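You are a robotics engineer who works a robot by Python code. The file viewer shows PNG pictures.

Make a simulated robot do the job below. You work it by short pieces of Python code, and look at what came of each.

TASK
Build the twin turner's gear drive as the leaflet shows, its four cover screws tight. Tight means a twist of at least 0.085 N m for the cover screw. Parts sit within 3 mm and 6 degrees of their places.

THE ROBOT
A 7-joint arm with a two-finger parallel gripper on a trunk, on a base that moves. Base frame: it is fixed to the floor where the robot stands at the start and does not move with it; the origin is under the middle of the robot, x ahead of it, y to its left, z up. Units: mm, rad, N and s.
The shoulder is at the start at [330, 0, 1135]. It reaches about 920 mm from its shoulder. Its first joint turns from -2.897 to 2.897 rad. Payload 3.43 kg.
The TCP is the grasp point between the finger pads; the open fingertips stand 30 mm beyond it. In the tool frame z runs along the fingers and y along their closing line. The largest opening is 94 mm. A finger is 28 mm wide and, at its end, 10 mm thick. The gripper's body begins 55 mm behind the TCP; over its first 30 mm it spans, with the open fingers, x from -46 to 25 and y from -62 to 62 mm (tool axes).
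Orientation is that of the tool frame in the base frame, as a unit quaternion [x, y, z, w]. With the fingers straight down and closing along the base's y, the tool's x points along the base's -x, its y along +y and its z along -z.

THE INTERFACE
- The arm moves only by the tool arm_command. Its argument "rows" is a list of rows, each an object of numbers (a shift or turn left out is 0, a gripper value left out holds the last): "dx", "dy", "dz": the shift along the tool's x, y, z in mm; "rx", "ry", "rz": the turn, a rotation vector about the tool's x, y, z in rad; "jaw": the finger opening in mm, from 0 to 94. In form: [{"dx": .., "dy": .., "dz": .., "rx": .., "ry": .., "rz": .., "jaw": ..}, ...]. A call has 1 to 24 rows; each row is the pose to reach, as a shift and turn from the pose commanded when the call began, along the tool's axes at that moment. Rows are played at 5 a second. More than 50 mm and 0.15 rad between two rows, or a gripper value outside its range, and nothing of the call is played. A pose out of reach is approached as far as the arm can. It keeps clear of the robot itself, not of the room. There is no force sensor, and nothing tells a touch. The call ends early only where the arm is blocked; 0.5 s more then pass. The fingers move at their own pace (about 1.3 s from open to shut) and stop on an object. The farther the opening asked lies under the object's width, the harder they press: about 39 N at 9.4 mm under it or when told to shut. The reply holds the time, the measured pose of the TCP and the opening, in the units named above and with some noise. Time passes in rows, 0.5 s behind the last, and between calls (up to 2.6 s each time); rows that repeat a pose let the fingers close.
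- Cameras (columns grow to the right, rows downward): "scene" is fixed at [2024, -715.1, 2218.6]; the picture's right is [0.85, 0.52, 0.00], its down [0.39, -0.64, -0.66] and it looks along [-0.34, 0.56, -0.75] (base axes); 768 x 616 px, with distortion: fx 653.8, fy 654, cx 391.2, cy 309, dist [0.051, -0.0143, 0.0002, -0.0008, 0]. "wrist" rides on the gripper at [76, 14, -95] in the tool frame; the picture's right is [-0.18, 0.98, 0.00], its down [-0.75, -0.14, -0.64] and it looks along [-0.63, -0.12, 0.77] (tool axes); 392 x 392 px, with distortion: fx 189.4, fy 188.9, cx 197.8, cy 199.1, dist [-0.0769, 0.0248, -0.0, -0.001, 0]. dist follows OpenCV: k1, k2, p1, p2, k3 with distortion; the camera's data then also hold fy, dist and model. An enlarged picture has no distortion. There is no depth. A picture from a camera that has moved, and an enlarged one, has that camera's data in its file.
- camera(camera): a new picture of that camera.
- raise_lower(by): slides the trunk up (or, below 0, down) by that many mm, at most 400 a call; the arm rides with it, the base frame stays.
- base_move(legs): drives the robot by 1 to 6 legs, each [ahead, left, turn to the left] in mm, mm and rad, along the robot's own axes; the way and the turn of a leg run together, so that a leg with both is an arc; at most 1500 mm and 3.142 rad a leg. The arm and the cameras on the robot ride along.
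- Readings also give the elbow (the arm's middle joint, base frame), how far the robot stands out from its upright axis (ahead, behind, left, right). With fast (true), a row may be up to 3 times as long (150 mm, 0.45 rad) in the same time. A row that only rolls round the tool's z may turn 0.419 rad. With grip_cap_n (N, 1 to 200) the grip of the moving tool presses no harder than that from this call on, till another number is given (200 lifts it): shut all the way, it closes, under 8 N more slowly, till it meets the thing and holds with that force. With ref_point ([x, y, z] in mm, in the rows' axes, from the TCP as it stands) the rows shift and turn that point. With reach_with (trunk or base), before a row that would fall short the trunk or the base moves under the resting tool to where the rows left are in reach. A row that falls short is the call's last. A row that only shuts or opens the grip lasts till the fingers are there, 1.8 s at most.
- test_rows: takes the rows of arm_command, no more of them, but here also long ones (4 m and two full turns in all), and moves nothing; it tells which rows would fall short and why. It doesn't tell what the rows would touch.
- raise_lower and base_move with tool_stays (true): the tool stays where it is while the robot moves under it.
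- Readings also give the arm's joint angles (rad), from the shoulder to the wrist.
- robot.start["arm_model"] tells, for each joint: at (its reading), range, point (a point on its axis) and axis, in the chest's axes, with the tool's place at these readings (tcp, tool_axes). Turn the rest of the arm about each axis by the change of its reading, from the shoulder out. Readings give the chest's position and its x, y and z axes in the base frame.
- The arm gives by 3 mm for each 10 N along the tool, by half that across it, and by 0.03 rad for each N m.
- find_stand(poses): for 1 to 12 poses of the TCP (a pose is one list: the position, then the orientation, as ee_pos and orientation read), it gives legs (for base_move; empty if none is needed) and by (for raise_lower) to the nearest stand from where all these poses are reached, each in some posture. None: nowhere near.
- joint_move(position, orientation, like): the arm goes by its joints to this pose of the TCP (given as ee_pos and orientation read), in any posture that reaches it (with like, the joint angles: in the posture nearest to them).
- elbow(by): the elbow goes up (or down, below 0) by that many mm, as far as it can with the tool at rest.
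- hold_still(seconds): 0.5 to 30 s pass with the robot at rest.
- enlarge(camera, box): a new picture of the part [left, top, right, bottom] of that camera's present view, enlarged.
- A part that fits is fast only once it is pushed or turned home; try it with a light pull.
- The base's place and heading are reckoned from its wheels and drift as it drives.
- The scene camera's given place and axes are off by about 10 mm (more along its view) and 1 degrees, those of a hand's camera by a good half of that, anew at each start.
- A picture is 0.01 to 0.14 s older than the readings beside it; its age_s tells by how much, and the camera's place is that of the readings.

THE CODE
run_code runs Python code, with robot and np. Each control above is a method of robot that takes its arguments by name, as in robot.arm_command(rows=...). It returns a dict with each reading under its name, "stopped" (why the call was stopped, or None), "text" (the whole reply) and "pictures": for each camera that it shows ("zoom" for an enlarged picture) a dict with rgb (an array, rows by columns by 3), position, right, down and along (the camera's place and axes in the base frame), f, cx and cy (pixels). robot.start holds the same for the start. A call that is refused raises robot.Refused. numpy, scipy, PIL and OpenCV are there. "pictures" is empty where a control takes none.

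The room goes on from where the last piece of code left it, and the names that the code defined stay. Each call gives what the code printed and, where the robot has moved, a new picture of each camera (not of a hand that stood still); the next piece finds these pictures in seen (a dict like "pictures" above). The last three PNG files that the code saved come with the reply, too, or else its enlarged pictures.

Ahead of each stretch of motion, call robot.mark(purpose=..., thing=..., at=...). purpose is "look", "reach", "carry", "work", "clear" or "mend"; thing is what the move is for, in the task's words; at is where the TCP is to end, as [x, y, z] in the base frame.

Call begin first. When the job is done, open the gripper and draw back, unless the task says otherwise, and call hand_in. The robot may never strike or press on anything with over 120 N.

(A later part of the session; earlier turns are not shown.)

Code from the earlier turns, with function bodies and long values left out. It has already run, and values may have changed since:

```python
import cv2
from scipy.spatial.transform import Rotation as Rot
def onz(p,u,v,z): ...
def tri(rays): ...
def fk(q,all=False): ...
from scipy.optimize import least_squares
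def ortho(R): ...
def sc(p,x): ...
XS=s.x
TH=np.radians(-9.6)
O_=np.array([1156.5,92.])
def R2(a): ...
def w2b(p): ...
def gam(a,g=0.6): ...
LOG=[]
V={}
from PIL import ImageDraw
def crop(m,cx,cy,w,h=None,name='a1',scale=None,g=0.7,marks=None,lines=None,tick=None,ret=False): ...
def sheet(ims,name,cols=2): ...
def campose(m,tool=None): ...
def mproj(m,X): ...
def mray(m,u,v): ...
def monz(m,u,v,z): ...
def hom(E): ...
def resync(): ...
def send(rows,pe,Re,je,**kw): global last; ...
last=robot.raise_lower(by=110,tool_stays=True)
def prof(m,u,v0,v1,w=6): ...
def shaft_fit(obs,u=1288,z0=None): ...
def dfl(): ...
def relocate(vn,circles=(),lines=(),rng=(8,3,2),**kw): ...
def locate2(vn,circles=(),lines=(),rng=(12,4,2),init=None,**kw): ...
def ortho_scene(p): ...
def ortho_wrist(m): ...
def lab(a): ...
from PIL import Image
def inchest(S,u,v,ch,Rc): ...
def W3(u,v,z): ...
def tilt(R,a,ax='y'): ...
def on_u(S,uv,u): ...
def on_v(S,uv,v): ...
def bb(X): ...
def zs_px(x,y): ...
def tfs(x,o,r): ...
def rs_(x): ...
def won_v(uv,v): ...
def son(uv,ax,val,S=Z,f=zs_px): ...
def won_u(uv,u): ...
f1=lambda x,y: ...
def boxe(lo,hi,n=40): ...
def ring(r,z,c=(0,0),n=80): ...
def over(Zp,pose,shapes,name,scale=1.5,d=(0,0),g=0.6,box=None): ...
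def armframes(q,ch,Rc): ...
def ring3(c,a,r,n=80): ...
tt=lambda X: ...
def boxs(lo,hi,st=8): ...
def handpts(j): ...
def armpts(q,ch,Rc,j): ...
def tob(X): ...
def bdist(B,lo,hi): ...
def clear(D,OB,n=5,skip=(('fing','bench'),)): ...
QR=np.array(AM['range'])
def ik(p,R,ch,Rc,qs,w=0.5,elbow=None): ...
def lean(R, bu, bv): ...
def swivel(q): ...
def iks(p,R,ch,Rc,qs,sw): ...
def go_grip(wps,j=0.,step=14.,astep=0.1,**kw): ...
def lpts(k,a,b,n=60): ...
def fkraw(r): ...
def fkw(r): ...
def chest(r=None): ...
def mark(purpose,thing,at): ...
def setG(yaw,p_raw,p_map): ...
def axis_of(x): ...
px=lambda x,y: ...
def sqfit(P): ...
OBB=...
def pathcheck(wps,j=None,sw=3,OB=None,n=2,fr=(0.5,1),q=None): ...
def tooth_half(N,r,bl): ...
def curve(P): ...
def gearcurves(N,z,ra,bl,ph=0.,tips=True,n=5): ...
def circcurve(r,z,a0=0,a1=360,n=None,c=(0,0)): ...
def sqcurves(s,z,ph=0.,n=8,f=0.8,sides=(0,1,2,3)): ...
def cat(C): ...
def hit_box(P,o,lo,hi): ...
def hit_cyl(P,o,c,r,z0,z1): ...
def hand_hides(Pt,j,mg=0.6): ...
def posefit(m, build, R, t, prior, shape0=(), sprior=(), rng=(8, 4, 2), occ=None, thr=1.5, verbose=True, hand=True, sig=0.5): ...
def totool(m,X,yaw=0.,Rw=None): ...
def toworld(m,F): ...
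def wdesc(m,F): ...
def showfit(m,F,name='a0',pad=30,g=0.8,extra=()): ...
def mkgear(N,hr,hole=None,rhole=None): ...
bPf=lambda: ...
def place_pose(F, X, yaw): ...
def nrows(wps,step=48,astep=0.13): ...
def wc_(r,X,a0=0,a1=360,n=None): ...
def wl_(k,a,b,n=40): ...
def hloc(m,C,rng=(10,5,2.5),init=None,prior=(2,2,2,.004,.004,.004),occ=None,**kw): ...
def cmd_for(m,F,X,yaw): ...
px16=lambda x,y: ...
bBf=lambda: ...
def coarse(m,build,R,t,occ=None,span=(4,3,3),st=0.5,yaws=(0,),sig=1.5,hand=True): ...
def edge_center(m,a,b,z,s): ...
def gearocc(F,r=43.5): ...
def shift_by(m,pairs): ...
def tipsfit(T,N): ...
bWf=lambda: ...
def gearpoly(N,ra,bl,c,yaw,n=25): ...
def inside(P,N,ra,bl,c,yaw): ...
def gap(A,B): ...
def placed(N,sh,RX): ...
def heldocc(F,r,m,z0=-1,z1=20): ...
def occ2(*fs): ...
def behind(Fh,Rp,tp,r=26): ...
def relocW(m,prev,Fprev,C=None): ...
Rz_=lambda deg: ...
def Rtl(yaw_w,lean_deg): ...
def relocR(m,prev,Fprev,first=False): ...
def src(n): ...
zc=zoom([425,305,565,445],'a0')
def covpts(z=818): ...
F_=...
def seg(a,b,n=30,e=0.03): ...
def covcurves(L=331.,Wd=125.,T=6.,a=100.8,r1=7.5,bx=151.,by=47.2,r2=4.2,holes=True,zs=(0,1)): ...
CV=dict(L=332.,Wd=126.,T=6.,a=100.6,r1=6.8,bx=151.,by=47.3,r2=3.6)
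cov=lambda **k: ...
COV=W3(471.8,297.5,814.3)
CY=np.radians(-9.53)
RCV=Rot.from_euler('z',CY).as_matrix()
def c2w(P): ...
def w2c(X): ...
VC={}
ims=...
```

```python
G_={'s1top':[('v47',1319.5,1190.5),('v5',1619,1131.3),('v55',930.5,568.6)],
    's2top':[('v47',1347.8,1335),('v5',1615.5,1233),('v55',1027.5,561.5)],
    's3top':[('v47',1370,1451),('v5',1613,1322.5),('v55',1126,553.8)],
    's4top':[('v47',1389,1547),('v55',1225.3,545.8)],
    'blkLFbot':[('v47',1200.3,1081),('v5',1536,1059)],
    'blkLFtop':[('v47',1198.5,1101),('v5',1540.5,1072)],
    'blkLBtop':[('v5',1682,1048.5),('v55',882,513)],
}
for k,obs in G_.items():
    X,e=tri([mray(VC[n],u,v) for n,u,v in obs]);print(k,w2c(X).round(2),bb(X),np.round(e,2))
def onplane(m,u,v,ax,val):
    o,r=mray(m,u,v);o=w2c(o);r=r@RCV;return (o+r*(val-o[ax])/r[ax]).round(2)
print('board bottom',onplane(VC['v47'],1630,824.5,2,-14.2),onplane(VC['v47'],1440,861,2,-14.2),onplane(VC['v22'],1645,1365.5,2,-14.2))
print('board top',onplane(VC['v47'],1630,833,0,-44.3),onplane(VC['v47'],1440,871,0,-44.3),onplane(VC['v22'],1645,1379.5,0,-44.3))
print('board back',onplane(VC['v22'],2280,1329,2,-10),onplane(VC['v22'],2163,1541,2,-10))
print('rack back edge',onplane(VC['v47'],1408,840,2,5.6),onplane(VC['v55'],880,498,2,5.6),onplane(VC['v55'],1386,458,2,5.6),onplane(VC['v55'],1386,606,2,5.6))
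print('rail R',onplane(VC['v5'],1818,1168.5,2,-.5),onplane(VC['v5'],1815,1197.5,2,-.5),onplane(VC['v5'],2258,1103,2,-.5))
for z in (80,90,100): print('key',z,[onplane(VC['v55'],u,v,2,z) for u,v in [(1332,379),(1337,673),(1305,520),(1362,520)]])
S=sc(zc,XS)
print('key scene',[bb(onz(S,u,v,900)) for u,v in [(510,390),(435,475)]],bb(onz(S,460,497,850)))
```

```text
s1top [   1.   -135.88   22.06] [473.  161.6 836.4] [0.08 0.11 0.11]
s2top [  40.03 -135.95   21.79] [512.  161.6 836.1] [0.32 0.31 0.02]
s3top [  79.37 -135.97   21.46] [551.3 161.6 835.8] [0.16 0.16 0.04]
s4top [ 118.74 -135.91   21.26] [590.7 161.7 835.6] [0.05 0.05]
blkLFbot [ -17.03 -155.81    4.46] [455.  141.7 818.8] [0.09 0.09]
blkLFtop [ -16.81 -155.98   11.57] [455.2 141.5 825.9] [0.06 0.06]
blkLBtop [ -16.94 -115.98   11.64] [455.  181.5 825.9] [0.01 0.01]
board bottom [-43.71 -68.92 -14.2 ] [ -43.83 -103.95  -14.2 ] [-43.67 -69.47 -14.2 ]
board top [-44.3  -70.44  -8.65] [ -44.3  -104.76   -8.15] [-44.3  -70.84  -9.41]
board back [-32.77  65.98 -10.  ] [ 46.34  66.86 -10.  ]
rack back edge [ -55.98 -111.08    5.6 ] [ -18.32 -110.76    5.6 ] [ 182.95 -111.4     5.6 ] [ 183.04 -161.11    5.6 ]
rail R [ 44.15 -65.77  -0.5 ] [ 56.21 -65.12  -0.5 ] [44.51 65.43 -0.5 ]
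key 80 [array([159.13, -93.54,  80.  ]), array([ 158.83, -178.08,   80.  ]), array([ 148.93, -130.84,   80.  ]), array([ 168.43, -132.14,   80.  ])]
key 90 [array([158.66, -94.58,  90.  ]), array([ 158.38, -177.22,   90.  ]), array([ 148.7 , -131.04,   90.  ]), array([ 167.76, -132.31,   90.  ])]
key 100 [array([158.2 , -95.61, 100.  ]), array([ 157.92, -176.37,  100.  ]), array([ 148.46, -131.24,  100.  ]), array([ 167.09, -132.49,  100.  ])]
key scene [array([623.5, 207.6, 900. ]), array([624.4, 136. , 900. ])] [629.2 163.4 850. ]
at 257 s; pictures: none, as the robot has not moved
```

```python
def Rh(yaw,th,up=1):
    # tool z along the cover's +y (yaw = cover axis angle), pointing down by th deg; up=1: tool y up
    ex=np.array([np.cos(yaw),np.sin(yaw),0]);ey=np.array([-np.sin(yaw),np.cos(yaw),0]);ez=np.array([0,0,1.])
    t=np.radians(th);z=ey*np.cos(t)-ez*np.sin(t);y=up*(ey*np.sin(t)+ez*np.cos(t));return np.c_[np.cross(y,z),y,z]
def tcp_for_tip(P,R,j,up=1): # P: outer corner of the lower fingertip
    return np.array(P)-R@np.array([0,-up*(j/2+10),30])
HYr=np.radians(-12.05);RH_=Rot.from_euler('z',HYr).as_matrix();HC=np.array([1161.48,92.35,894.5])
def h2w(P): return np.array(P,float)@RH_.T+HC
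def w2h(X): return (np.array(X,float)-HC)@RH_
def cposes(up):
    return [(tcp_for_tip(c2w((0,-70,-1)),Rh(CY,28,up),58,up),Rh(CY,28,up)),(tcp_for_tip(c2w((0,40,-8.5)),Rh(CY,14,up),58,up),Rh(CY,14,up)),(h2w((0,-58,3)),Rh(HYr,0,up))]
ch,Rc=chest();qn=np.array(last['joint angles'])
def solve_all(P,R,ch,Rc,sw):
    out=[]
    for q5,q6 in [(-1.4,1.4),(0,1.2),(1.4,1.4),(-2.5,1.2),(2.5,1.2)]:
        for q7 in (-2,0,2):
            qs=qn.copy();qs[4:]=q5,q6,q7;q,e=iks(P,R,ch,Rc,qs,sw);q,e=iks(P,R,ch,Rc,q,sw)
            if e<1 and q[5]>0 and not any(np.abs(q-o).max()<0.2 for o in out): out.append(q)
    return out
for up in (1,-1):
    for P,R in cposes(up):
        for q in solve_all(P,R,ch,Rc,3):
            D=armpts(q,ch,Rc,58)
            print(up,bb(P),q.round(2),'sw %.0f d %.0f'%swivel(q),'low',{k:round(D[k][:,2].min()) for k in ('wrist','fore','upper')})
```

```text
1 [471.8 317.8 850.9] [-1.4  -1.14  0.63  2.46  2.36  1.27  0.08] sw 3 d 356 low {'wrist': 856, 'fore': 862, 'upper': 955}
1 [471.8 317.8 850.9] [ 1.74  1.14 -2.51  2.46  2.36  1.27  0.08] sw 3 d 356 low {'wrist': 856, 'fore': 862, 'upper': 955}
-1 [471.8 317.8 850.9] [ 1.65  1.18 -2.52  2.46  2.36  1.35 -3.  ] sw 9 d 356 low {'wrist': 855, 'fore': 868, 'upper': 968}
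-1 [471.8 317.8 850.9] [-1.13 -1.01  0.66  2.45  2.39  1.01  3.  ] sw -15 d 356 low {'wrist': 856, 'fore': 845, 'upper': 914}
-1 [471.8 317.8 850.9] [ 2.02  1.01 -2.49  2.45  2.39  1.01  3.  ] sw -15 d 356 low {'wrist': 856, 'fore': 845, 'upper': 914}
at 257 s; pictures: none, as the robot has not moved
```

```python
prev=None
for i,L in enumerate(LOG):
    r=L['r']
    if 'joint angles' not in r: continue
    q=np.array(r['joint angles'])
    if prev is None or np.abs(q-prev)[:6].max()>0.25:
        print(i,r['time'],q.round(2),'sw %.1f d %.0f'%swivel(q),'elb z',r['elbow'][2],'chest z',r['chest position'][2])
    prev=q
print(robot.start['text'][:1500])
```

```text
0 10.8 [ 0.41  1.64 -1.57  1.12 -1.51  1.6  -2.12] sw 1.7 d 599 elb z 1162.8 chest z 1134.9
1 12.5 [ 0.16  1.52 -1.63  0.69 -1.56  1.5  -2.3 ] sw 1.6 d 664 elb z 1112.8 chest z 1134.9
4 18.8 [ 0.11  1.77 -1.47  2.09 -1.35  1.55 -0.77] sw 5.5 d 362 elb z 1210.9 chest z 1134.7
5 21.6 [-0.71  1.48 -1.48  2.24 -1.59  1.7   0.19] sw -7.0 d 315 elb z 1108.6 chest z 1140.1
10 28.3 [-0.99  1.46 -1.67  2.   -1.59  1.97  0.27] sw -2.0 d 386 elb z 1095.0 chest z 1137.0
12 31.3 [-1.15  1.43 -1.42  1.44 -1.73  1.7  -0.14] sw -10.3 d 534 elb z 1093.8 chest z 1139.0
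15 35.8 [-1.25  1.37 -1.45  1.72 -1.75  1.71  0.23] sw -11.8 d 466 elb z 1074.5 chest z 1141.9
20 43.5 [-0.16  1.44 -1.58  1.85 -1.7   1.6  -0.75] sw -4.9 d 430 elb z 1086.6 chest z 1137.0
22 48.1 [-0.88  1.45 -1.5   2.1  -1.64  1.69  0.27] sw -7.5 d 356 elb z 1093.5 chest z 1138.1
28 56.3 [-0.08  1.42 -1.57  1.83 -1.71  1.61 -0.84] sw -5.9 d 435 elb z 1086.4 chest z 1139.3
30 61.4 [-1.09  1.42 -1.48  1.91 -1.69  1.7   0.28] sw -9.2 d 413 elb z 1092.6 chest z 1142.3
35 68.6 [-0.92  1.36 -1.56  1.62 -1.78  1.59 -0.17] sw -7.6 d 491 elb z 1064.3 chest z 1142.0
37 72.5 [-1.1   1.41 -1.46  1.9  -1.68  1.73  0.27] sw -10.2 d 417 elb z 1085.4 chest z 1142.6
40 78.8 [ 0.    1.48 -1.54  1.8  -1.65  1.62 -0.95] sw -4.5 d 442 elb z 1103.9 chest z 1132.5
42 83.4 [-0.59  1.6  -1.48  2.11 -1.51  1.64 -0.03] sw -1.8 d 354 elb z 1122.9 chest z 1108.9
43 87.4 [-0.68  1.4  -1.73  2.2  -1.8   1.54  0.19] sw -2.7 d 328 elb z 1151.2 chest z 1219.7
47 93.8 [ 0.05  1.47 -1.76  1.73 -1.7   1.4  -1.04] sw 3.3 d 462 elb z 1178.6 chest z 1222.3
49 99.9 [-1.25  1.39 -1.63  1.69 -1.76  1.54  0.24] sw -4.2 d 474 elb z 1154.6 chest z 1222.0
54 108.7 [ 0.4   1.72 -1.47  1.18 -1.64  1.62 -2.12] sw 1.2 d 588 elb z 1271.0 chest z 1210.8
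56 111.7 [ 0.18  1.99 -1.46  0.6  -1.61  1.81 -2.34] sw 4.0 d 673 elb z 1368.5 chest z 1210.8
57 114.6 [ 0.44  1.87 -1.26  1.51 -1.26  1.77 -0.14] sw -2.8 d 519 elb z 1328.9 chest z 1209.4
58 123.3 [ 1.11  1.92 -1.34  1.32 -1.28  1.87 -1.02] sw 0.6 d 562 elb z 1345.7 chest z 1210.4
59 130.2 [ 1.29  1.51 -1.71  1.21 -1.74  1.4  -1.36] sw 6.2 d 583 elb z 1306.8 chest z 1332.1
60 132.4 [ 1.19  1.25 -1.82  0.87 -1.84  1.14 -1.49] sw 7.1 d 641 elb z 1207.2 chest z 1332.1
62 137.4 [ 1.37  1.64 -1.65  1.49 -1.66  1.51 -1.17] sw 6.7 d 522 elb z 1352.0 chest z 1327.4
63 141.6 [-0.27  1.58 -1.64  1.97 -1.53  1.59  0.96] sw 2.2 d 396 elb z 1312.1 chest z 1310.7
69 161.9 [ 1.52  1.42 -1.75  1.09 -1.62  1.34 -2.08] sw 4.3 d 604 elb z 1169.3 chest z 1229.9
72 169.7 [-0.33  1.55 -1.76  1.76 -1.63  1.38  0.84] sw 6.3 d 454 elb z 1209.0 chest z 1224.0
77 176.6 [ 0.05  1.46 -1.85  1.42 -1.64  1.28  0.77] sw 8.3 d 538 elb z 1174.3 chest z 1224.0
79 181.3 [-0.19  1.61 -1.75  2.12 -1.63  1.4   1.06] sw 7.7 d 352 elb z 1229.1 chest z 1221.5
80 183.9 [ 0.02  1.47 -1.87  1.54 -1.67  1.27  0.84] sw 8.6 d 511 elb z 1171.5 chest z 1221.5
84 190.9 [-0.19  1.58 -1.78  2.11 -1.67  1.39  1.15] sw 7.2 d 354 elb z 1224.8 chest z 1229.5
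90 199.8 [-0.39  1.38 -1.77  0.65 -1.53  1.3  -0.16] sw 5.4 d 668 elb z 1149.9 chest z 1229.5
92 205.7 [-0.52  1.56 -1.75  1.36 -1.54  1.4   0.71] sw 7.1 d 552 elb z 1220.5 chest z 1229.5
98 217.6 [ 1.6   1.57 -1.74  0.97 -1.48  1.42 -2.17] sw 7.2 d 626 elb z 1214.6 chest z 1224.5
101 223.6 [ 1.74  1.68 -1.7   1.47 -1.45  1.45 -1.83] sw 8.8 d 527 elb z 1261.6 chest z 1224.5
102 228.9 [-0.42  1.58 -1.82  1.61 -1.58  1.32  0.57] sw 10.2 d 494 elb z 1220.0 chest z 1224.9
109 240.4 [ 1.5   1.56 -1.98  1.66 -1.82  0.97 -2.35] sw 17.7 d 482 elb z 1204.3 chest z 1224.5
111 245.0 [ 1.64  1.74 -1.86  2.09 -1.79  1.09 -2.11] sw 18.8 d 363 elb z 1282.8 chest z 1226.9
112 249.4 [-0.39  1.55 -1.83  1.69 -1.48  1.53  0.62] sw 7.8 d 473 elb z 1204.6 chest z 1222.7
time: 0.0
ee_pos: [732.5, -74.9, 1028.6]
orientation: [0.0, 1.0, 0.0, 0.0]
grip_width: 93.8
joint angles: [1.147, 1.688, -1.393, 1.883, -1.403, 1.702, -2.384]
elbow: [515.4, -321.2, 1186.2]
trunk travel left (down, up): [-330.0, 280.0]
robot x, y, heading: [1.0, -0.2, 0.004]
stands out: [826.0, 450.0, 319.0, 392.0]
chest position: [329.4, -1.2, 1133.9]
chest axes: [[1.0, 0.0, -0.0002], [0.0, 1.0, 0.0], [0.0002, 0.0, 1.0]]
at 257 s; pictures: none, as the robot has not moved
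```

```python
def ik_an(P,R,ch,Rc,sw,qs):
    # arm joints from wrist centre + swivel, then both wrist branches
    Wc=Rc.T@(P-205*R[:,2]-ch)
    def f(a):
        q=np.r_[a,0,1,0];pts=armframes(q,np.zeros(3),np.eye(3))[0]
        S,E,W=pts[1],pts[3],pts[5];n=(W-S)/np.linalg.norm(W-S);up=np.array([0,0,1.])-n*n[2];up/=np.linalg.norm(up);rt=np.cross(n,up);e=E-S
        d=np.arctan2(e@up,e@rt)-np.radians(sw);return np.r_[W-Wc,200*np.arctan2(np.sin(d),np.cos(d))]
    s=least_squares(f,np.clip(qs[:4],QR[:4,0]+.01,QR[:4,1]-.01),bounds=(QR[:4,0],QR[:4,1]))
    if np.linalg.norm(s.fun)>1: return []
    a=s.x;out=[]
    q=np.r_[a,0,0,0];R0=fk(q)[1];ax=armframes(q,np.zeros(3),np.eye(3))[1]
    B=np.c_[np.cross(ax[5],ax[4]),ax[5],ax[4]];B=ortho(B)
    M=B.T@(Rc.T@R)@R0.T@B;e=Rot.from_matrix(M).as_euler('ZYZ');sg=np.sign(ax[6]@ax[4])
    w=lambda x:(x+np.pi)%(2*np.pi)-np.pi
    for e5,e6,e7 in [e,(e[0]+np.pi,-e[1],e[2]+np.pi)]:
        out.append(np.r_[a,w(e5),e6,w(sg*e7)])
    return out
P,R=cposes(1)[1]
for q in ik_an(P,R,ch,Rc,3,qn):
    p_,R_=fk(q);print(q.round(2),(ch+Rc@p_-P).round(1),Rot.from_matrix(R.T@Rc@R_).magnitude())
def chest_at(u,v,z,hd): return W3(u,v,z),Rot.from_euler('z',TH+np.radians(hd)).as_matrix()
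def margin(q): return min((q-QR[:,0]).min(),(QR[:,1]-q).min())
import time;t0=time.time()
for (u,v,z) in [(451,-31,1222),(451,-31,1100),(451,-31,1000),(450,-350,1100),(450,-350,1000),(600,-350,1050),(300,-400,1050)]:
    c_,Rc_=chest_at(u,v,z,104.5)
    print('STAND',u,v,z)
    for k,(P,R) in enumerate(cposes(1)):
        if k==0: continue
        qs=qn
        for sw in (0,30,60,90):
            S_=ik_an(P,R,c_,Rc_,sw,qs)
            if S_: qs=S_[0];print('  pose',k,'sw',sw,S_[0].round(2))
print(time.time()-t0)
```

```text
STAND 451 -31 1222
  pose 2 sw 0 [-1.09  1.14 -2.13  1.3  -2.27  2.49  1.28]
  pose 2 sw 30 [-1.26  1.39 -2.51  1.3  -1.78  2.17  1.41]
STAND 451 -31 1100
  pose 2 sw 0 [-1.01  1.32 -2.03  1.58 -2.16  2.69  1.3 ]
  pose 2 sw 30 [-1.17  1.63 -2.4   1.58 -1.7   2.3   1.43]
STAND 451 -31 1000
  pose 2 sw 0 [-0.98  1.45 -1.91  1.7  -2.1   2.81  1.23]
  pose 2 sw 30 [-1.11  1.8  -2.28  1.7  -1.67  2.4   1.35]
STAND 450 -350 1100
  pose 1 sw 0 [ 1.16  1.32 -2.06  1.75  2.78  0.95  0.34]
  pose 1 sw 30 [ 0.98  1.66 -2.41  1.75  2.81  1.03  0.84]
  pose 2 sw 0 [-0.26  1.31 -2.07  1.77 -3.05  2.37  0.62]
  pose 2 sw 30 [-0.45  1.65 -2.41  1.77 -2.44  2.14  1.09]
STAND 450 -350 1000
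  pose 1 sw 0 [ 1.18  1.46 -1.92  1.88  3.01  0.96  0.2 ]
  pose 1 sw 30 [ 1.04  1.83 -2.28  1.88  2.97  0.96  0.74]
  pose 2 sw 0 [-0.24  1.45 -1.93  1.89 -3.01  2.43  0.47]
  pose 2 sw 30 [-0.38  1.83 -2.28  1.89 -2.4   2.17  0.96]
STAND 600 -350 1050
  pose 1 sw 0 [ 0.83  1.39 -1.98  1.76  3.    1.21  0.3 ]
  pose 1 sw 30 [ 0.67  1.74 -2.34  1.76  3.14  1.17  0.76]
  pose 2 sw 0 [-0.61  1.39 -1.94  1.15 -2.94  2.06  0.46]
  pose 2 sw 30 [-0.72  1.64 -2.38  1.15 -2.41  1.87  0.72]
STAND 300 -400 1050
  pose 1 sw 0 [ 1.3   1.39 -1.95  1.5   2.8   0.52  0.34]
  pose 1 sw 30 [ 1.16  1.7  -2.34  1.5   2.59  0.63  1.01]
  pose 2 sw 0 [ 0.18  1.38 -2.16  2.28  2.99  2.47  0.49]
  pose 2 sw 30 [-0.04  1.77 -2.43  2.28 -2.62  2.28  1.17]
2.5954554080963135
at 257 s; pictures: none, as the robot has not moved
```

```python
PS=cposes(1)
res=[]
for u in (500,560,620,680,740):
  for v in (-380,-440,-500,-560):
    for z in (850,930,1010):
        c_,Rc_=chest_at(u,v,z,120)
        for sw in (15,30):
            Q=[]
            for P,R in PS:
                S_=ik_an(P,R,c_,Rc_,sw,qn)
                if not S_: break
                Q.append(S_[0])
            if len(Q)<3: continue
            q5=[(q[4] if q[4]<0 else q[4]-2*np.pi) for q in Q]
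            mg=min(min(q5)+2.86,min(2.01-q[5] for q in Q),min(q[2]+2.57 for q in Q),min(q[3]-0.35 for q in Q))
            res.append((round(mg,2),u,v,z,sw,np.round(q5,2),[round(q[5],2) for q in Q],[round(q[3],2) for q in Q],[round(q[2],2) for q in Q]))
res.sort(key=lambda r:-r[0])
for r in res[:14]: print(*r[:6],np.array(r[6]),np.array(r[7]),np.array(r[8]))
```

```text
0.22 620 -500 850 30 [-2.25 -2.61 -2.39] [0.76 0.6  1.5 ] [1.5  1.11 0.85] [-2.06 -2.24 -2.35]
0.22 620 -560 930 15 [-2.42 -2.57 -2.52] [0.76 0.37 1.36] [1.24 0.57 0.59] [-1.99 -2.34 -2.32]
0.21 620 -560 850 15 [-2.21 -2.22 -2.46] [0.77 0.35 1.34] [1.19 0.56 0.58] [-1.93 -2.33 -2.31]
0.18 620 -500 850 15 [-2.34 -2.68 -2.63] [0.92 0.7  1.59] [1.5  1.11 0.85] [-1.85 -2.   -2.1 ]
0.17 560 -500 850 30 [-2.28 -2.69 -2.5 ] [0.69 0.56 1.67] [1.55 1.18 1.24] [-2.04 -2.22 -2.2 ]
0.16 500 -560 850 30 [-2.1  -2.48 -2.57] [0.49 0.23 1.62] [1.29 0.76 1.39] [-2.13 -2.41 -2.16]
0.15 620 -440 850 30 [-2.33 -2.71 -2.41] [0.89 0.8  1.66] [1.75 1.44 1.01] [-1.98 -2.15 -2.28]
0.14 560 -500 850 15 [-2.35 -2.72 -2.72] [0.85 0.65 1.77] [1.55 1.18 1.24] [-1.83 -1.98 -1.97]
0.14 560 -560 850 15 [-2.22 -2.42 -2.72] [0.71 0.36 1.6 ] [1.26 0.7  1.08] [-1.91 -2.19 -2.01]
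0.12 560 -560 850 30 [-2.1  -2.34 -2.5 ] [0.57 0.28 1.51] [1.26 0.7  1.08] [-2.14 -2.45 -2.25]
0.11 500 -500 850 15 [-2.34 -2.75 -2.75] [0.77 0.57 1.88] [1.58 1.21 1.53] [-1.82 -1.98 -1.91]
0.11 620 -380 850 30 [-2.37 -2.75 -2.39] [1.01 0.96 1.79] [1.97 1.7  1.1 ] [-1.9  -2.08 -2.25]
0.11 680 -380 850 15 [-2.4  -2.75 -2.35] [1.26 1.12 1.57] [1.88 1.61 0.53] [-1.75 -1.89 -2.36]
0.1 560 -560 930 30 [-2.38 -2.73 -2.55] [0.57 0.32 1.53] [1.31 0.71 1.09] [-2.2  -2.47 -2.31]
at 257 s; pictures: none, as the robot has not moved
```

```python
pv=None
for i,L in enumerate(LOG):
    r=L['r'];b=r.get('robot x, y, heading')
    if b is not None and (pv is None or np.abs(np.array(b)-pv).max()>20):
        print(i,r['time'],b,'bench',w2b(np.array(b[:2])).round(),round(np.degrees(b[2]-TH)),r['stands out']);pv=np.array(b)
T_=np.array([W3(u,v,0) for u,v in [(500,-1000),(800,-1100),(1100,-900),(800,-700)]])
for k,m in V.items():
    if 'fk' not in m: continue
    P=mproj(m,T_);R,t=campose(m);d=(T_-t)@R[:,2];H,Wd=m['rgb'].shape[:2]
    ins=[int(0<p[0]<Wd and 0<p[1]<H and dd>0 and m['rgb'][int(p[1]),int(p[0])].sum()>0) for p,dd in zip(P,d)]
    if sum(ins)>=2: print(k,bb(t).round(),ins,end=' | ')
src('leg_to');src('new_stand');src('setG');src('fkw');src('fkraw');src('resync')
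```

```text
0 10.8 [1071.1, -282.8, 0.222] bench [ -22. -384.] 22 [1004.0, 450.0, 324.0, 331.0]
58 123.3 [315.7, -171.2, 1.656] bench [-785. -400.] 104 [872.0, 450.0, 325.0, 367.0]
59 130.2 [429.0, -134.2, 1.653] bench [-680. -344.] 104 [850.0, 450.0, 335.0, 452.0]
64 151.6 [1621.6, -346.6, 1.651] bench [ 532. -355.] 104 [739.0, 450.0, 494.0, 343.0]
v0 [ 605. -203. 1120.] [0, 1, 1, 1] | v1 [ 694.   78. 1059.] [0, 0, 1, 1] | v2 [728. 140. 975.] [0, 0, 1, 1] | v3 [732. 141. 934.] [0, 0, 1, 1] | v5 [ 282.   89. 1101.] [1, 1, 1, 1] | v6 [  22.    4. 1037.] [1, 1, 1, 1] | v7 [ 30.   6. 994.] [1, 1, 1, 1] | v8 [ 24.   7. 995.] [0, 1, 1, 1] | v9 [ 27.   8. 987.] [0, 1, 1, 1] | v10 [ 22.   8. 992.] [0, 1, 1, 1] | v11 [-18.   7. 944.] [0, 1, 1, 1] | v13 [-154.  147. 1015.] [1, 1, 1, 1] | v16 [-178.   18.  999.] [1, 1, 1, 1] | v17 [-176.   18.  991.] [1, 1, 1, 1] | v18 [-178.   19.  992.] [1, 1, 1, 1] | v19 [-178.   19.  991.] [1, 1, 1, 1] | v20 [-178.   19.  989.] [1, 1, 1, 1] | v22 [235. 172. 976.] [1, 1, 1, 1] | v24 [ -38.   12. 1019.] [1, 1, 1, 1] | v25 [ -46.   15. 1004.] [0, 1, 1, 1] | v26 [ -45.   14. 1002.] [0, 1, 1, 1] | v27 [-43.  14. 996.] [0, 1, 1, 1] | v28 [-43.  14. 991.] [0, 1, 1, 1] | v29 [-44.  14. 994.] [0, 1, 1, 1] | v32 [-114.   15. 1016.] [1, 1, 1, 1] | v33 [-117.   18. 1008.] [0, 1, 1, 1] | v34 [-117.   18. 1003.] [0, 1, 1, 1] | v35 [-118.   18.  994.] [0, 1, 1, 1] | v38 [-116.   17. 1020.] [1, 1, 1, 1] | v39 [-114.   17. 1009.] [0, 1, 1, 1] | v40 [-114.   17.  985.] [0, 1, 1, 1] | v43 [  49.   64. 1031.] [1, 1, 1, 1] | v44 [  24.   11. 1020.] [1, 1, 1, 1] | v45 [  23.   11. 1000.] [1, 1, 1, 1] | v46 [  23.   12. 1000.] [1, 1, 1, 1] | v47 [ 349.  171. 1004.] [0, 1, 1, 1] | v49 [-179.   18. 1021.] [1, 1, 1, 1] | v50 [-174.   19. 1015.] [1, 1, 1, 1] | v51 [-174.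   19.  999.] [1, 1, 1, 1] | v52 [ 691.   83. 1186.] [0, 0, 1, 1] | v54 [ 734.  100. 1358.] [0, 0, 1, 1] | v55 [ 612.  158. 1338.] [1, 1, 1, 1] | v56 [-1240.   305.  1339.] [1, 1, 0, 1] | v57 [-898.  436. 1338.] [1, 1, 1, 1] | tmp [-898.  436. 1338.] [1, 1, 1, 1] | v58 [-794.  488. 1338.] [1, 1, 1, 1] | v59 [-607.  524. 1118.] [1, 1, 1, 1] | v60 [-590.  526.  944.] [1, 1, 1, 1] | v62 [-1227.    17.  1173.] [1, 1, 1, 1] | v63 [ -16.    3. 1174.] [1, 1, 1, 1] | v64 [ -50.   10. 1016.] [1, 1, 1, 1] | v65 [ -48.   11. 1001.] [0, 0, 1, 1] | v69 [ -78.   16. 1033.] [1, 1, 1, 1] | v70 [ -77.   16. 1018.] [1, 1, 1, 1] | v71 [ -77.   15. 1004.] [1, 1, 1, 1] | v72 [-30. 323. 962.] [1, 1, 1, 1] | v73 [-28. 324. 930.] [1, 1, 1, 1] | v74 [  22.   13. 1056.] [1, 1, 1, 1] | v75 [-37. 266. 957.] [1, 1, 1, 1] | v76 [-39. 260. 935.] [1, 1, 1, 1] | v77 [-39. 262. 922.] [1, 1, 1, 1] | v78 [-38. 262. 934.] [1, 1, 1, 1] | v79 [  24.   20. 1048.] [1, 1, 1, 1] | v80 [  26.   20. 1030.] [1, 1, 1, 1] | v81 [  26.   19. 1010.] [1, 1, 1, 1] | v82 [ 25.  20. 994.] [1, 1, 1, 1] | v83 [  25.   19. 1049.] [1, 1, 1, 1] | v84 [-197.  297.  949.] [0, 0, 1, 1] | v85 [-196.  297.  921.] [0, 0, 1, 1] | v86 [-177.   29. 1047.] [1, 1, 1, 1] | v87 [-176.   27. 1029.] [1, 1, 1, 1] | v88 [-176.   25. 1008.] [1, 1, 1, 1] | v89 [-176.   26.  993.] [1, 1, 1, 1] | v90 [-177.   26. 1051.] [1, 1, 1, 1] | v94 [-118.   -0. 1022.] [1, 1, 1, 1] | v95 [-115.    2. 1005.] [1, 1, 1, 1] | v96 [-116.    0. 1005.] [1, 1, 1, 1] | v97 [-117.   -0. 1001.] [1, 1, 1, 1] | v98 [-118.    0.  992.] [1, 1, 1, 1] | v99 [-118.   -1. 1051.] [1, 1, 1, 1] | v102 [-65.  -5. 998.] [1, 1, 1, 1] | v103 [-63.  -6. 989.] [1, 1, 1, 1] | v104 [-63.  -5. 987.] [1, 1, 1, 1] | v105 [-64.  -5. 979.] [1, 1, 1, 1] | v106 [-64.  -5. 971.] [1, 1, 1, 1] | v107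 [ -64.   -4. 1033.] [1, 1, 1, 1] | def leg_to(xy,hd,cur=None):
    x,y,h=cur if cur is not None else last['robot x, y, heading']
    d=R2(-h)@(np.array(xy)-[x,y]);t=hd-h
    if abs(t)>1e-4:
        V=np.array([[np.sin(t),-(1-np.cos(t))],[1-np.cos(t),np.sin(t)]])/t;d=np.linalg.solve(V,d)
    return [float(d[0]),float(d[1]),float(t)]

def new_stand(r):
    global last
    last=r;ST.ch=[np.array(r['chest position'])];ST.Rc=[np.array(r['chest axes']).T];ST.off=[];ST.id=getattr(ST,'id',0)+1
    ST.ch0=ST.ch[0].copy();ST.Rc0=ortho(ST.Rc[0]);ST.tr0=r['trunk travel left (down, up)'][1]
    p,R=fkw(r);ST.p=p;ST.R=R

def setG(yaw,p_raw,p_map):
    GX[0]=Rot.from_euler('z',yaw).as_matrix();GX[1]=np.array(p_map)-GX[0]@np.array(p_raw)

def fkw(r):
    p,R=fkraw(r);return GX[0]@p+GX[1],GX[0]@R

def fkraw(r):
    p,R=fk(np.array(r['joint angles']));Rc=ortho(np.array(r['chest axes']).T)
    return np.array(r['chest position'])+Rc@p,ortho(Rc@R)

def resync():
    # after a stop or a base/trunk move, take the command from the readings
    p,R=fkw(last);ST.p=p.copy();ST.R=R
at 257 s; pictures: none, as the robot has not moved
```

```python
def floorview(m,u0=-200,u1=1700,v0=-1800,v1=0,s=3.,z=0):
    U,Vv=np.meshgrid(np.arange(u0,u1,s),np.arange(v1,v0,-s));B=np.c_[U.ravel(),Vv.ravel()];X=np.c_[B@R2(TH).T+O_,np.full(len(B),z)]
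    P=mproj(m,X);R,t=campose(m);P[((X-t)@R[:,2])<1]=-1
    a=cv2.remap(m['rgb'],P[:,0].reshape(U.shape).astype(np.float32),P[:,1].reshape(U.shape).astype(np.float32),cv2.INTER_LINEAR)
    im=Image.fromarray(gam(a,0.6));d=ImageDraw.Draw(im)
    for u in range(0,u1,500):
        for v in range(-1500,0,500): x,y=(u-u0)/s,(v1-v)/s;d.ellipse([x-2,y-2,x+2,y+2],fill=(255,0,0));d.text((x+3,y),f'{u},{v}',fill=(255,255,0))
    return im
sheet([floorview(V[n]) for n in ('v55','v5','v63','v0')],'a0',2)
crop(V['v5'],1250,950,2400,1850,'a1',scale=0.45,g=0.6)
crop(V['v55'],1250,950,2400,1850,'a2',scale=0.45,g=0.6)
```

```text
at 257 s; pictures: a0.png, a1.png, a2.png
```

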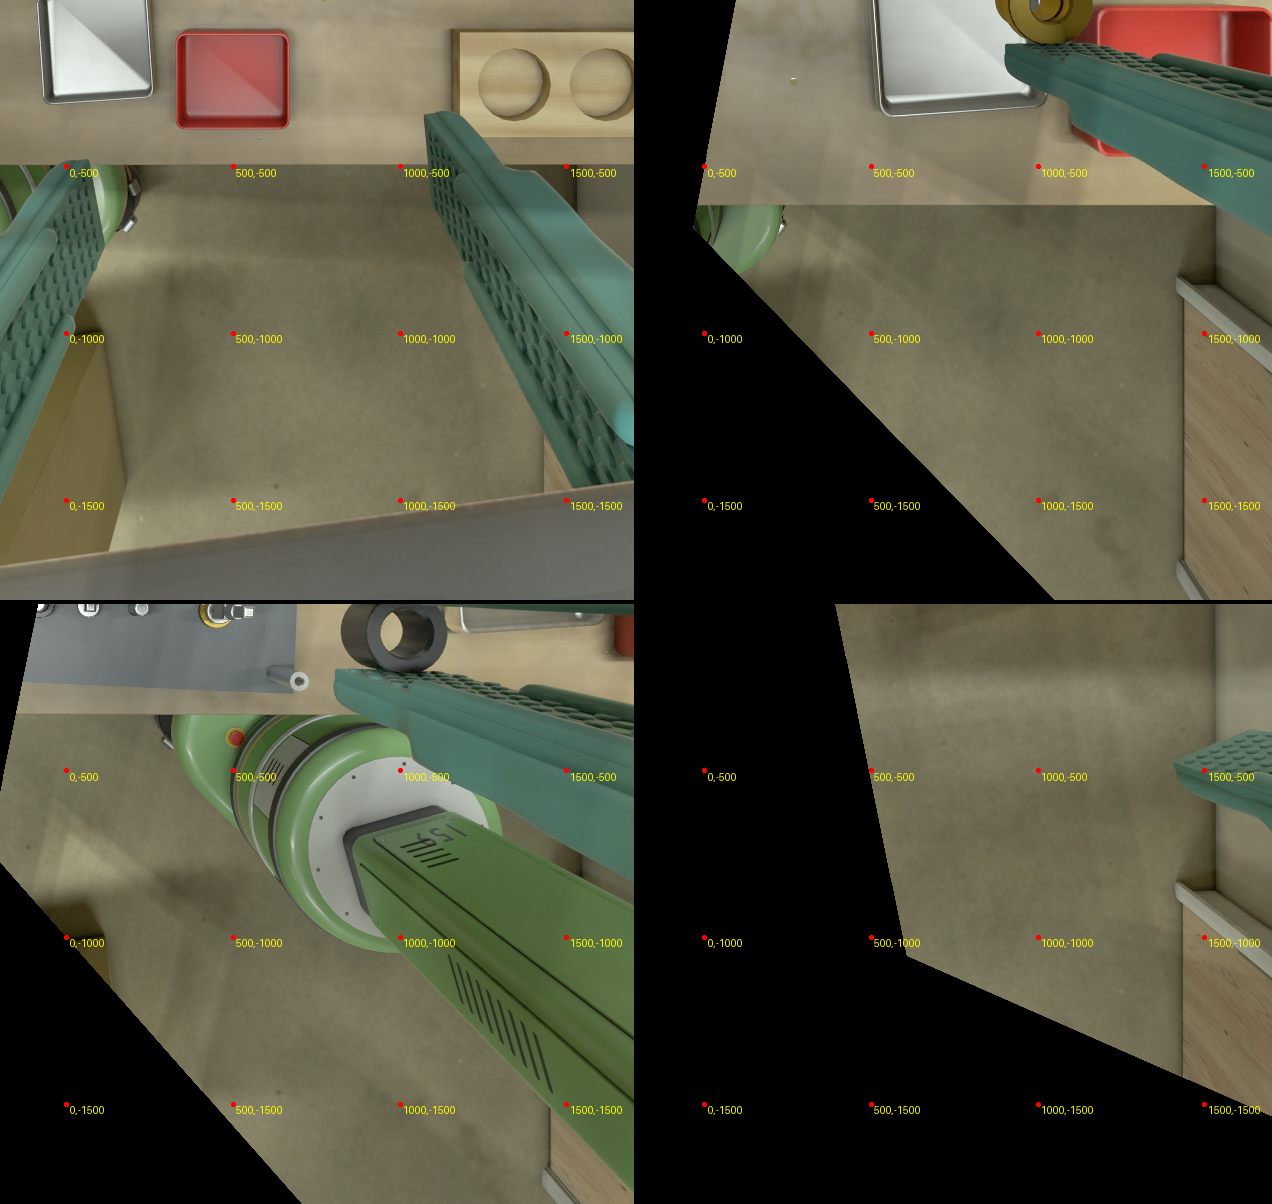

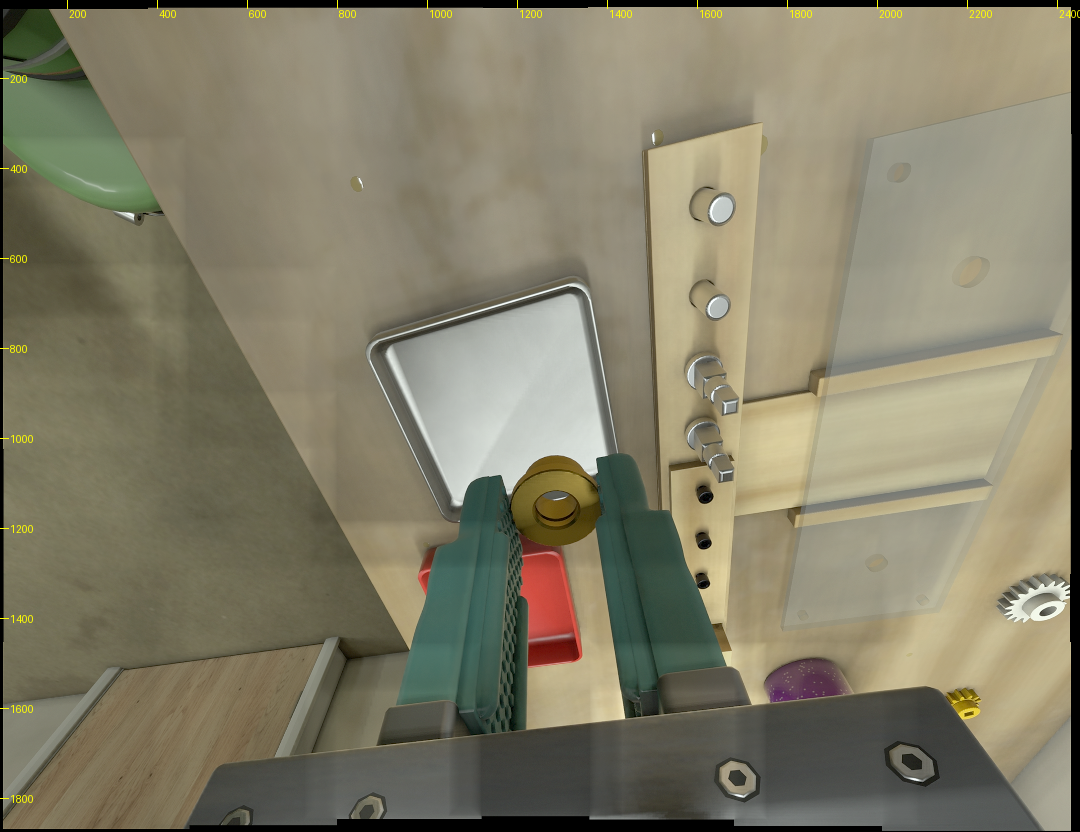

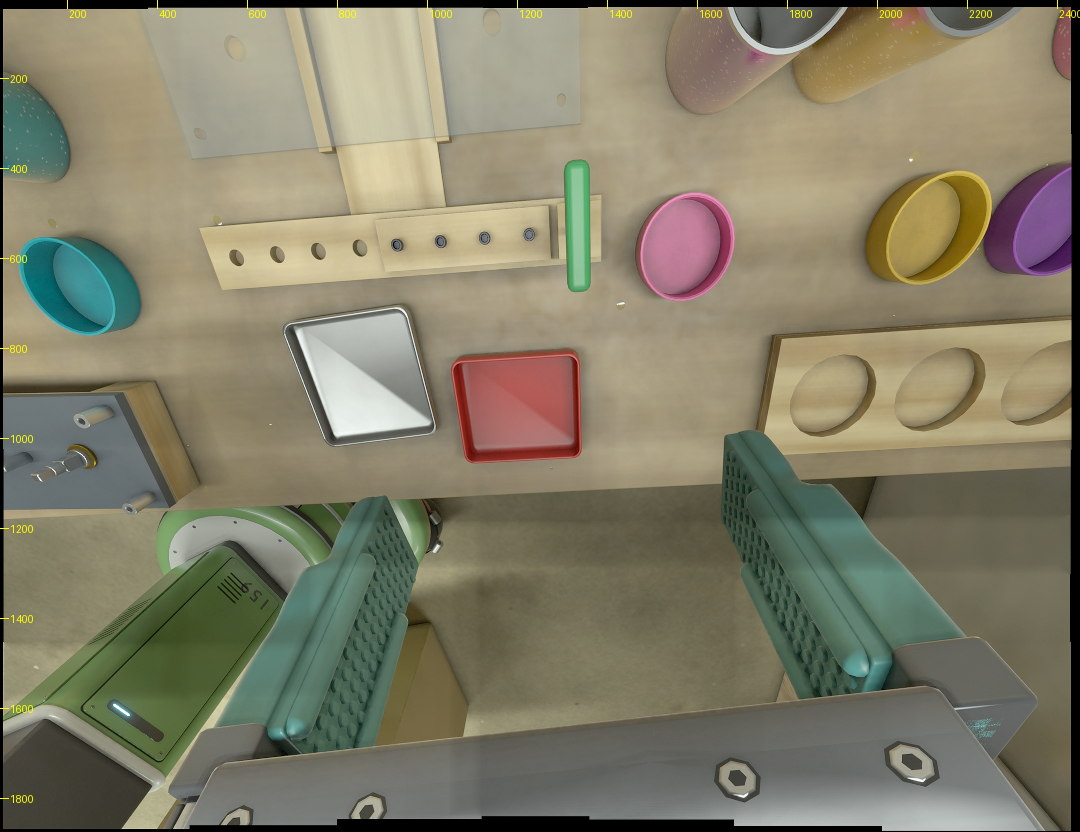

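```python
for n,(u,v) in dict(sil=(1185,1150),).items(): pass
m=VC['v55']
print('red tray',[bb(monz(m,u,v,825)) for u,v in [(1053,815),(1335,800),(1340,1040),(1085,1055)]],'silver',[bb(monz(m,u,v,812)) for u,v in [(680,745),(945,700),(1020,985),(775,1015)]],'pinkcup',bb(monz(m,1572,575,830)))
OB2=dict(OBB);OB2.pop('cover')
OB2.update(rack=((310,135,800),(656,187,820)),blk=((455,141,800),(610,182,826)),scr=((467,156,800),(597,167,837)),key=((619,118,878),(641,206,906)),kblk=((612,140,800),(656,183,855)),
  red=((500,-55,800),(625,60,830)),silver=((350,-10,800),(485,115,815)),railL=((416,232,800),(428,363,814.3)),railR=((516,232,800),(528,363,814.3)),board=((428,187,800),(516,363,804.8)),pinkcup=((680,115,800),(765,200,835)),tcup=((115,105,800),(205,195,835)))
for (u,v,z) in [(600,-490,815),(600,-490,850),(580,-510,820),(620,-470,820),(560,-490,820)]:
    c_,Rc_=chest_at(u,v,z,104)
    print('STAND',u,v,z)
    for sw in (0,10,20,30):
        s=''
        for k,(P,R) in enumerate(PS):
            S_=ik_an(P,R,c_,Rc_,sw,qn)
            if not S_: s+=' none';continue
            q=S_[0];s+=' | q3-7 '+str(q[2:].round(2))
            if k==1:
                D=armpts(q,c_,Rc_,58);s+=str(clear({a:D[a] for a in ('wrist','fore','upper')},OB2,1))
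        print('  sw',sw,s)
```

```text
red tray [array([504.3,  64.8, 825. ]), array([632. ,  63.3, 825. ]), array([632. , -50.7, 825. ]), array([501.7, -51.4, 825. ])] silver [array([337.2, 102.5, 812. ]), array([461.7, 113. , 812. ]), array([471.5, -17.2, 812. ]), array([341.6, -25.6, 812. ])] pinkcup [728.3 142.9 830. ]
STAND 600 -490 815
  sw 0  | q3-7 [-1.6   1.53 -2.38  1.08 -0.27] | q3-7 [-1.73  1.17 -2.7   0.8  -0.11][(-50.2, 'fore', 'bench')] | q3-7 [-1.78  1.   -2.89  1.75  0.1 ]
  sw 10  | q3-7 [-1.73  1.53 -2.3   0.98 -0.18] | q3-7 [-1.88  1.17 -2.64  0.74  0.01][(-50.2, 'wrist', 'bench')] | q3-7 [-1.93  1.   -2.73  1.7   0.18]
  sw 20  | q3-7 [-1.86  1.53 -2.23  0.87 -0.1 ] | q3-7 [-2.03  1.17 -2.6   0.67  0.13][(-49.8, 'wrist', 'bench')] | q3-7 [-2.09  1.   -2.58  1.64  0.25]
  sw 30  | q3-7 [-2.    1.53 -2.17  0.75 -0.02] | q3-7 [-2.19  1.17 -2.56  0.6   0.26][(-49.9, 'wrist', 'bench')] | q3-7 [-2.26  1.   -2.42  1.58  0.31]
STAND 600 -490 850
  sw 0  | q3-7 [-1.63  1.56 -2.45  1.08 -0.21] | q3-7 [-1.76  1.2  -2.78  0.8  -0.04][(-50.2, 'fore', 'bench')] | q3-7 [-1.8   1.03 -2.92  1.76  0.15]
  sw 10  | q3-7 [-1.76  1.56 -2.39  0.98 -0.11] | q3-7 [-1.9   1.2  -2.73  0.75  0.08][(-50.1, 'wrist', 'bench')] | q3-7 [-1.95  1.03 -2.76  1.72  0.23]
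  sw 20  | q3-7 [-1.9   1.56 -2.33  0.87 -0.02] | q3-7 [-2.06  1.2  -2.69  0.69  0.22][(-50.1, 'wrist', 'bench')] | q3-7 [-2.11  1.03 -2.6   1.66  0.3 ]
  sw 30  | q3-7 [-2.04  1.56 -2.28  0.76  0.08] | q3-7 [-2.22  1.2  -2.66  0.63  0.35][(-49.7, 'wrist', 'bench')] | q3-7 [-2.27  1.03 -2.45  1.6   0.37]
STAND 580 -510 820
  sw 0  | q3-7 [-1.62  1.46 -2.36  1.01 -0.31] | q3-7 [-1.76  1.07 -2.67  0.71 -0.13][(-50.2, 'fore', 'bench')] | q3-7 [-1.76  1.09 -2.92  1.75  0.11]
  sw 10  | q3-7 [-1.75  1.46 -2.29  0.91 -0.22] | q3-7 [-1.91  1.07 -2.62  0.65 -0.01][(-50.2, 'wrist', 'bench')] | q3-7 [-1.91  1.09 -2.76  1.71  0.19]
  sw 20  | q3-7 [-1.89  1.46 -2.22  0.8  -0.14] | q3-7 [-2.07  1.07 -2.57  0.58  0.11][(-50.2, 'wrist', 'bench')] | q3-7 [-2.07  1.09 -2.61  1.65  0.27]
  sw 30  | q3-7 [-2.03  1.46 -2.15  0.69 -0.06] | q3-7 [-2.23  1.08 -2.54  0.52  0.24][(-49.5, 'wrist', 'bench')] | q3-7 [-2.23  1.09 -2.46  1.58  0.34]
STAND 620 -470 820
  sw 0  | q3-7 [-1.59  1.6  -2.41  1.15 -0.21] | q3-7 [-1.72  1.27 -2.74  0.88 -0.07][(-50.2, 'fore', 'bench')] | q3-7 [-1.81  0.91 -2.87  1.73  0.11]
  sw 10  | q3-7 [-1.71  1.6  -2.34  1.04 -0.12] | q3-7 [-1.86  1.27 -2.68  0.82  0.05][(-50.2, 'wrist', 'bench')] | q3-7 [-1.97  0.91 -2.7   1.69  0.18]
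  sw 20  | q3-7 [-1.84  1.6  -2.27  0.93 -0.04] | q3-7 [-2.01  1.27 -2.63  0.76  0.17][(-50.2, 'wrist', 'bench')] | q3-7 [-2.14  0.91 -2.55  1.63  0.24]
  sw 30  | q3-7 [-1.98  1.6  -2.21  0.82  0.05] | q3-7 [-2.17  1.27 -2.59  0.68  0.3 ][(-49.2, 'wrist', 'bench')] | q3-7 [-2.3   0.91 -2.39  1.57  0.29]
STAND 560 -490 820
  sw 0  | q3-7 [-1.6   1.57 -2.38  1.04 -0.29] | q3-7 [-1.73  1.22 -2.71  0.76 -0.12][(-50.2, 'fore', 'bench')] | q3-7 [-1.72  1.25 -2.94  1.86  0.11]
  sw 10  | q3-7 [-1.72  1.57 -2.31  0.93 -0.2 ] | q3-7 [-1.87  1.22 -2.67  0.7   0.01][(-50.2, 'wrist', 'bench')] | q3-7 [-1.87  1.25 -2.78  1.81  0.21]
  sw 20  | q3-7 [-1.85  1.57 -2.25  0.82 -0.11] | q3-7 [-2.02  1.22 -2.64  0.63  0.15][(-50.0, 'wrist', 'bench')] | q3-7 [-2.02  1.25 -2.62  1.75  0.3 ]
  sw 30  | q3-7 [-1.99  1.57 -2.2   0.7  -0.02] | q3-7 [-2.18  1.22 -2.62  0.57  0.3 ][(-49.3, 'wrist', 'bench')] | q3-7 [-2.17  1.25 -2.47  1.68  0.38]
at 257 s; pictures: none, as the robot has not moved
```

```python
PSd=cposes(-1)
for (u,v,z) in [(500,-470,1222),(530,-460,1222),(470,-490,1222),(560,-450,1222),(530,-480,1120),(560,-490,1060)]:
    c_,Rc_=chest_at(u,v,z,104)
    print('STAND',u,v,z)
    for sw in (-10,5,20):
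        s=''
        for k,(P,R) in enumerate(PSd):
            S_=ik_an(P,R,c_,Rc_,sw,qn)
            if not S_: s+=' none';continue
            q=S_[1];s+=' | '+str(q[2:].round(2))
            if k==1:
                D=armpts(q,c_,Rc_,58);s+=str(clear({a:D[a] for a in ('wrist','fore','upper')},OB2,1))
        print('  sw',sw,s)
```

```text
STAND 500 -470 1222
  sw -10  | [-1.97  1.47 -0.14 -0.84  0.12] | [-1.94  0.85 -0.61 -0.62  0.68][(-7.4, 'fore', 'silver')] | [-1.96  1.12 -0.17 -1.88  0.57]
  sw 5  | [-2.15  1.47 -0.12 -0.83  0.37] | [-2.17  0.85 -0.52 -0.66  0.86][(-6.7, 'fore', 'red')] | [-2.17  1.12  0.09 -1.85  0.72]
  sw 20  | [-2.33  1.47 -0.11 -0.82  0.62] | [-2.4   0.85 -0.43 -0.69  1.04][(-6.0, 'fore', 'red')] | [-2.37  1.12  0.34 -1.8   0.86]
STAND 530 -460 1222
  sw -10  | [-1.98  1.5  -0.14 -0.91  0.14] | [-1.94  0.91 -0.56 -0.69  0.62][(-6.7, 'wrist', 'silver')] | [-1.95  0.97 -0.1  -1.82  0.59]
  sw 5  | [-2.16  1.5  -0.1  -0.9   0.38] | [-2.17  0.91 -0.46 -0.73  0.8 ][(-6.0, 'fore', 'red')] | [-2.16  0.97  0.16 -1.79  0.72]
  sw 20  | [-2.34  1.5  -0.08 -0.89  0.62] | [-2.38  0.91 -0.36 -0.75  0.98][(-6.4, 'fore', 'red')] | [-2.38  0.97  0.41 -1.73  0.84]
STAND 470 -490 1222
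  sw -10  | [-1.94  1.38 -0.13 -0.74  0.09] | [-1.99  0.67 -0.71 -0.52  0.88][(-7.1, 'wrist', 'silver')] | [-1.99  1.22 -0.23 -1.89  0.55]
  sw 5  | [-2.14  1.38 -0.13 -0.73  0.36] | [-2.23  0.67 -0.61 -0.56  1.05][(-9.7, 'fore', 'red')] | [-2.18  1.22  0.03 -1.87  0.72]
  sw 20  | [-2.33  1.38 -0.14 -0.73  0.63] | [-2.46  0.67 -0.51 -0.58  1.22][(-1.6, 'fore', 'red')] | [-2.38  1.22  0.28 -1.82  0.88]
STAND 560 -450 1222
  sw -10  | [-1.99  1.53 -0.13 -0.98  0.16] | [-1.94  0.95 -0.51 -0.76  0.57][(-7.4, 'wrist', 'silver')] | [-1.96  0.78  0.   -1.74  0.61]
  sw 5  | [-2.16  1.53 -0.08 -0.97  0.4 ] | [-2.16  0.95 -0.41 -0.79  0.75][(-6.7, 'fore', 'red')] | [-2.19  0.78  0.26 -1.7   0.72]
  sw 20  | [-2.34  1.53 -0.04 -0.95  0.63] | [-2.38  0.95 -0.31 -0.81  0.93][(-6.2, 'fore', 'red')] | [-2.42  0.78  0.51 -1.64  0.8 ]
STAND 530 -480 1120
  sw -10  | [-1.85  1.6   0.08 -0.96 -0.02] | [-1.85  1.09 -0.31 -0.7   0.34][(-7.4, 'wrist', 'silver')] | [-1.86  1.22 -0.14 -1.91  0.41]
  sw 5  | [-2.04  1.6   0.11 -0.91  0.22] | [-2.07  1.09 -0.26 -0.72  0.56][(-6.6, 'wrist', 'silver')] | [-2.07  1.22  0.13 -1.88  0.58]
  sw 20  | [-2.22  1.6   0.13 -0.85  0.47] | [-2.29  1.09 -0.21 -0.73  0.78][(-7.7, 'fore', 'red')] | [-2.28  1.22  0.37 -1.81  0.73]
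STAND 560 -490 1060
  sw -10  | [-1.77  1.6   0.21 -1.02 -0.08] | [-1.8   1.13 -0.15 -0.74  0.21][(-6.6, 'fore', 'red')] | [-1.8   1.15 -0.08 -1.86  0.33]
  sw 5  | [-1.96  1.6   0.26 -0.94  0.14] | [-2.02  1.13 -0.1  -0.73  0.43][(-6.7, 'wrist', 'silver')] | [-2.02  1.15  0.17 -1.82  0.49]
  sw 20  | [-2.15  1.6   0.29 -0.86  0.37] | [-2.24  1.13 -0.05 -0.72  0.65][(-4.3, 'fore', 'red')] | [-2.24  1.15  0.41 -1.76  0.62]
at 257 s; pictures: none, as the robot has not moved
```

```python
c_,Rc_=chest_at(530,-460,1222,104)
P,R=PSd[1]
for q in ik_an(P,R,c_,Rc_,5,qn):
    p_,R_=fk(q);pts,axs=armframes(q,c_,Rc_);D=armpts(q,c_,Rc_,58)
    print(q.round(2),(c_+Rc_@p_-P).round(1),Rot.from_matrix(R.T@Rc_@R_).magnitude(),'W',bb(pts[5]),'E',bb(pts[3]),'a5',axs[4].round(2),'a6',axs[5].round(2),{k:round(D[k][:,2].min()) for k in D})
print(bb(P),R.round(2))
```

```text
[ 0.61  1.18 -2.17  0.91  2.68  0.73 -2.34] [ 64.5 -54.5 -93.4] 0.0001764905628607764 W [544.6  76.  807.2] E [ 622.3 -136.5 1061.7] a5 [-0.36  0.68 -0.64] a6 [ 0.68 -0.29 -0.68] {'fing': 712, 'body': 725, 'flange': 747, 'cam': 742, 'wrist': 754, 'fore': 816, 'upper': 971}
[ 0.61  1.18 -2.17  0.91 -0.46 -0.73  0.8 ] [-23.  -17.6  -5.8] 7.695740385652335e-05 W [452.2  97.7 894.8] E [ 622.3 -136.5 1061.7] a5 [-0.36  0.68 -0.64] a6 [-0.68  0.29  0.68] {'fing': 800, 'body': 813, 'flange': 835, 'cam': 830, 'wrist': 805, 'fore': 813, 'upper': 971}
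[471.8 317.8 850.9] [[ 0.99 -0.04  0.16]
 [-0.17 -0.24  0.96]
 [ 0.   -0.97 -0.24]]
at 257 s; pictures: none, as the robot has not moved
```

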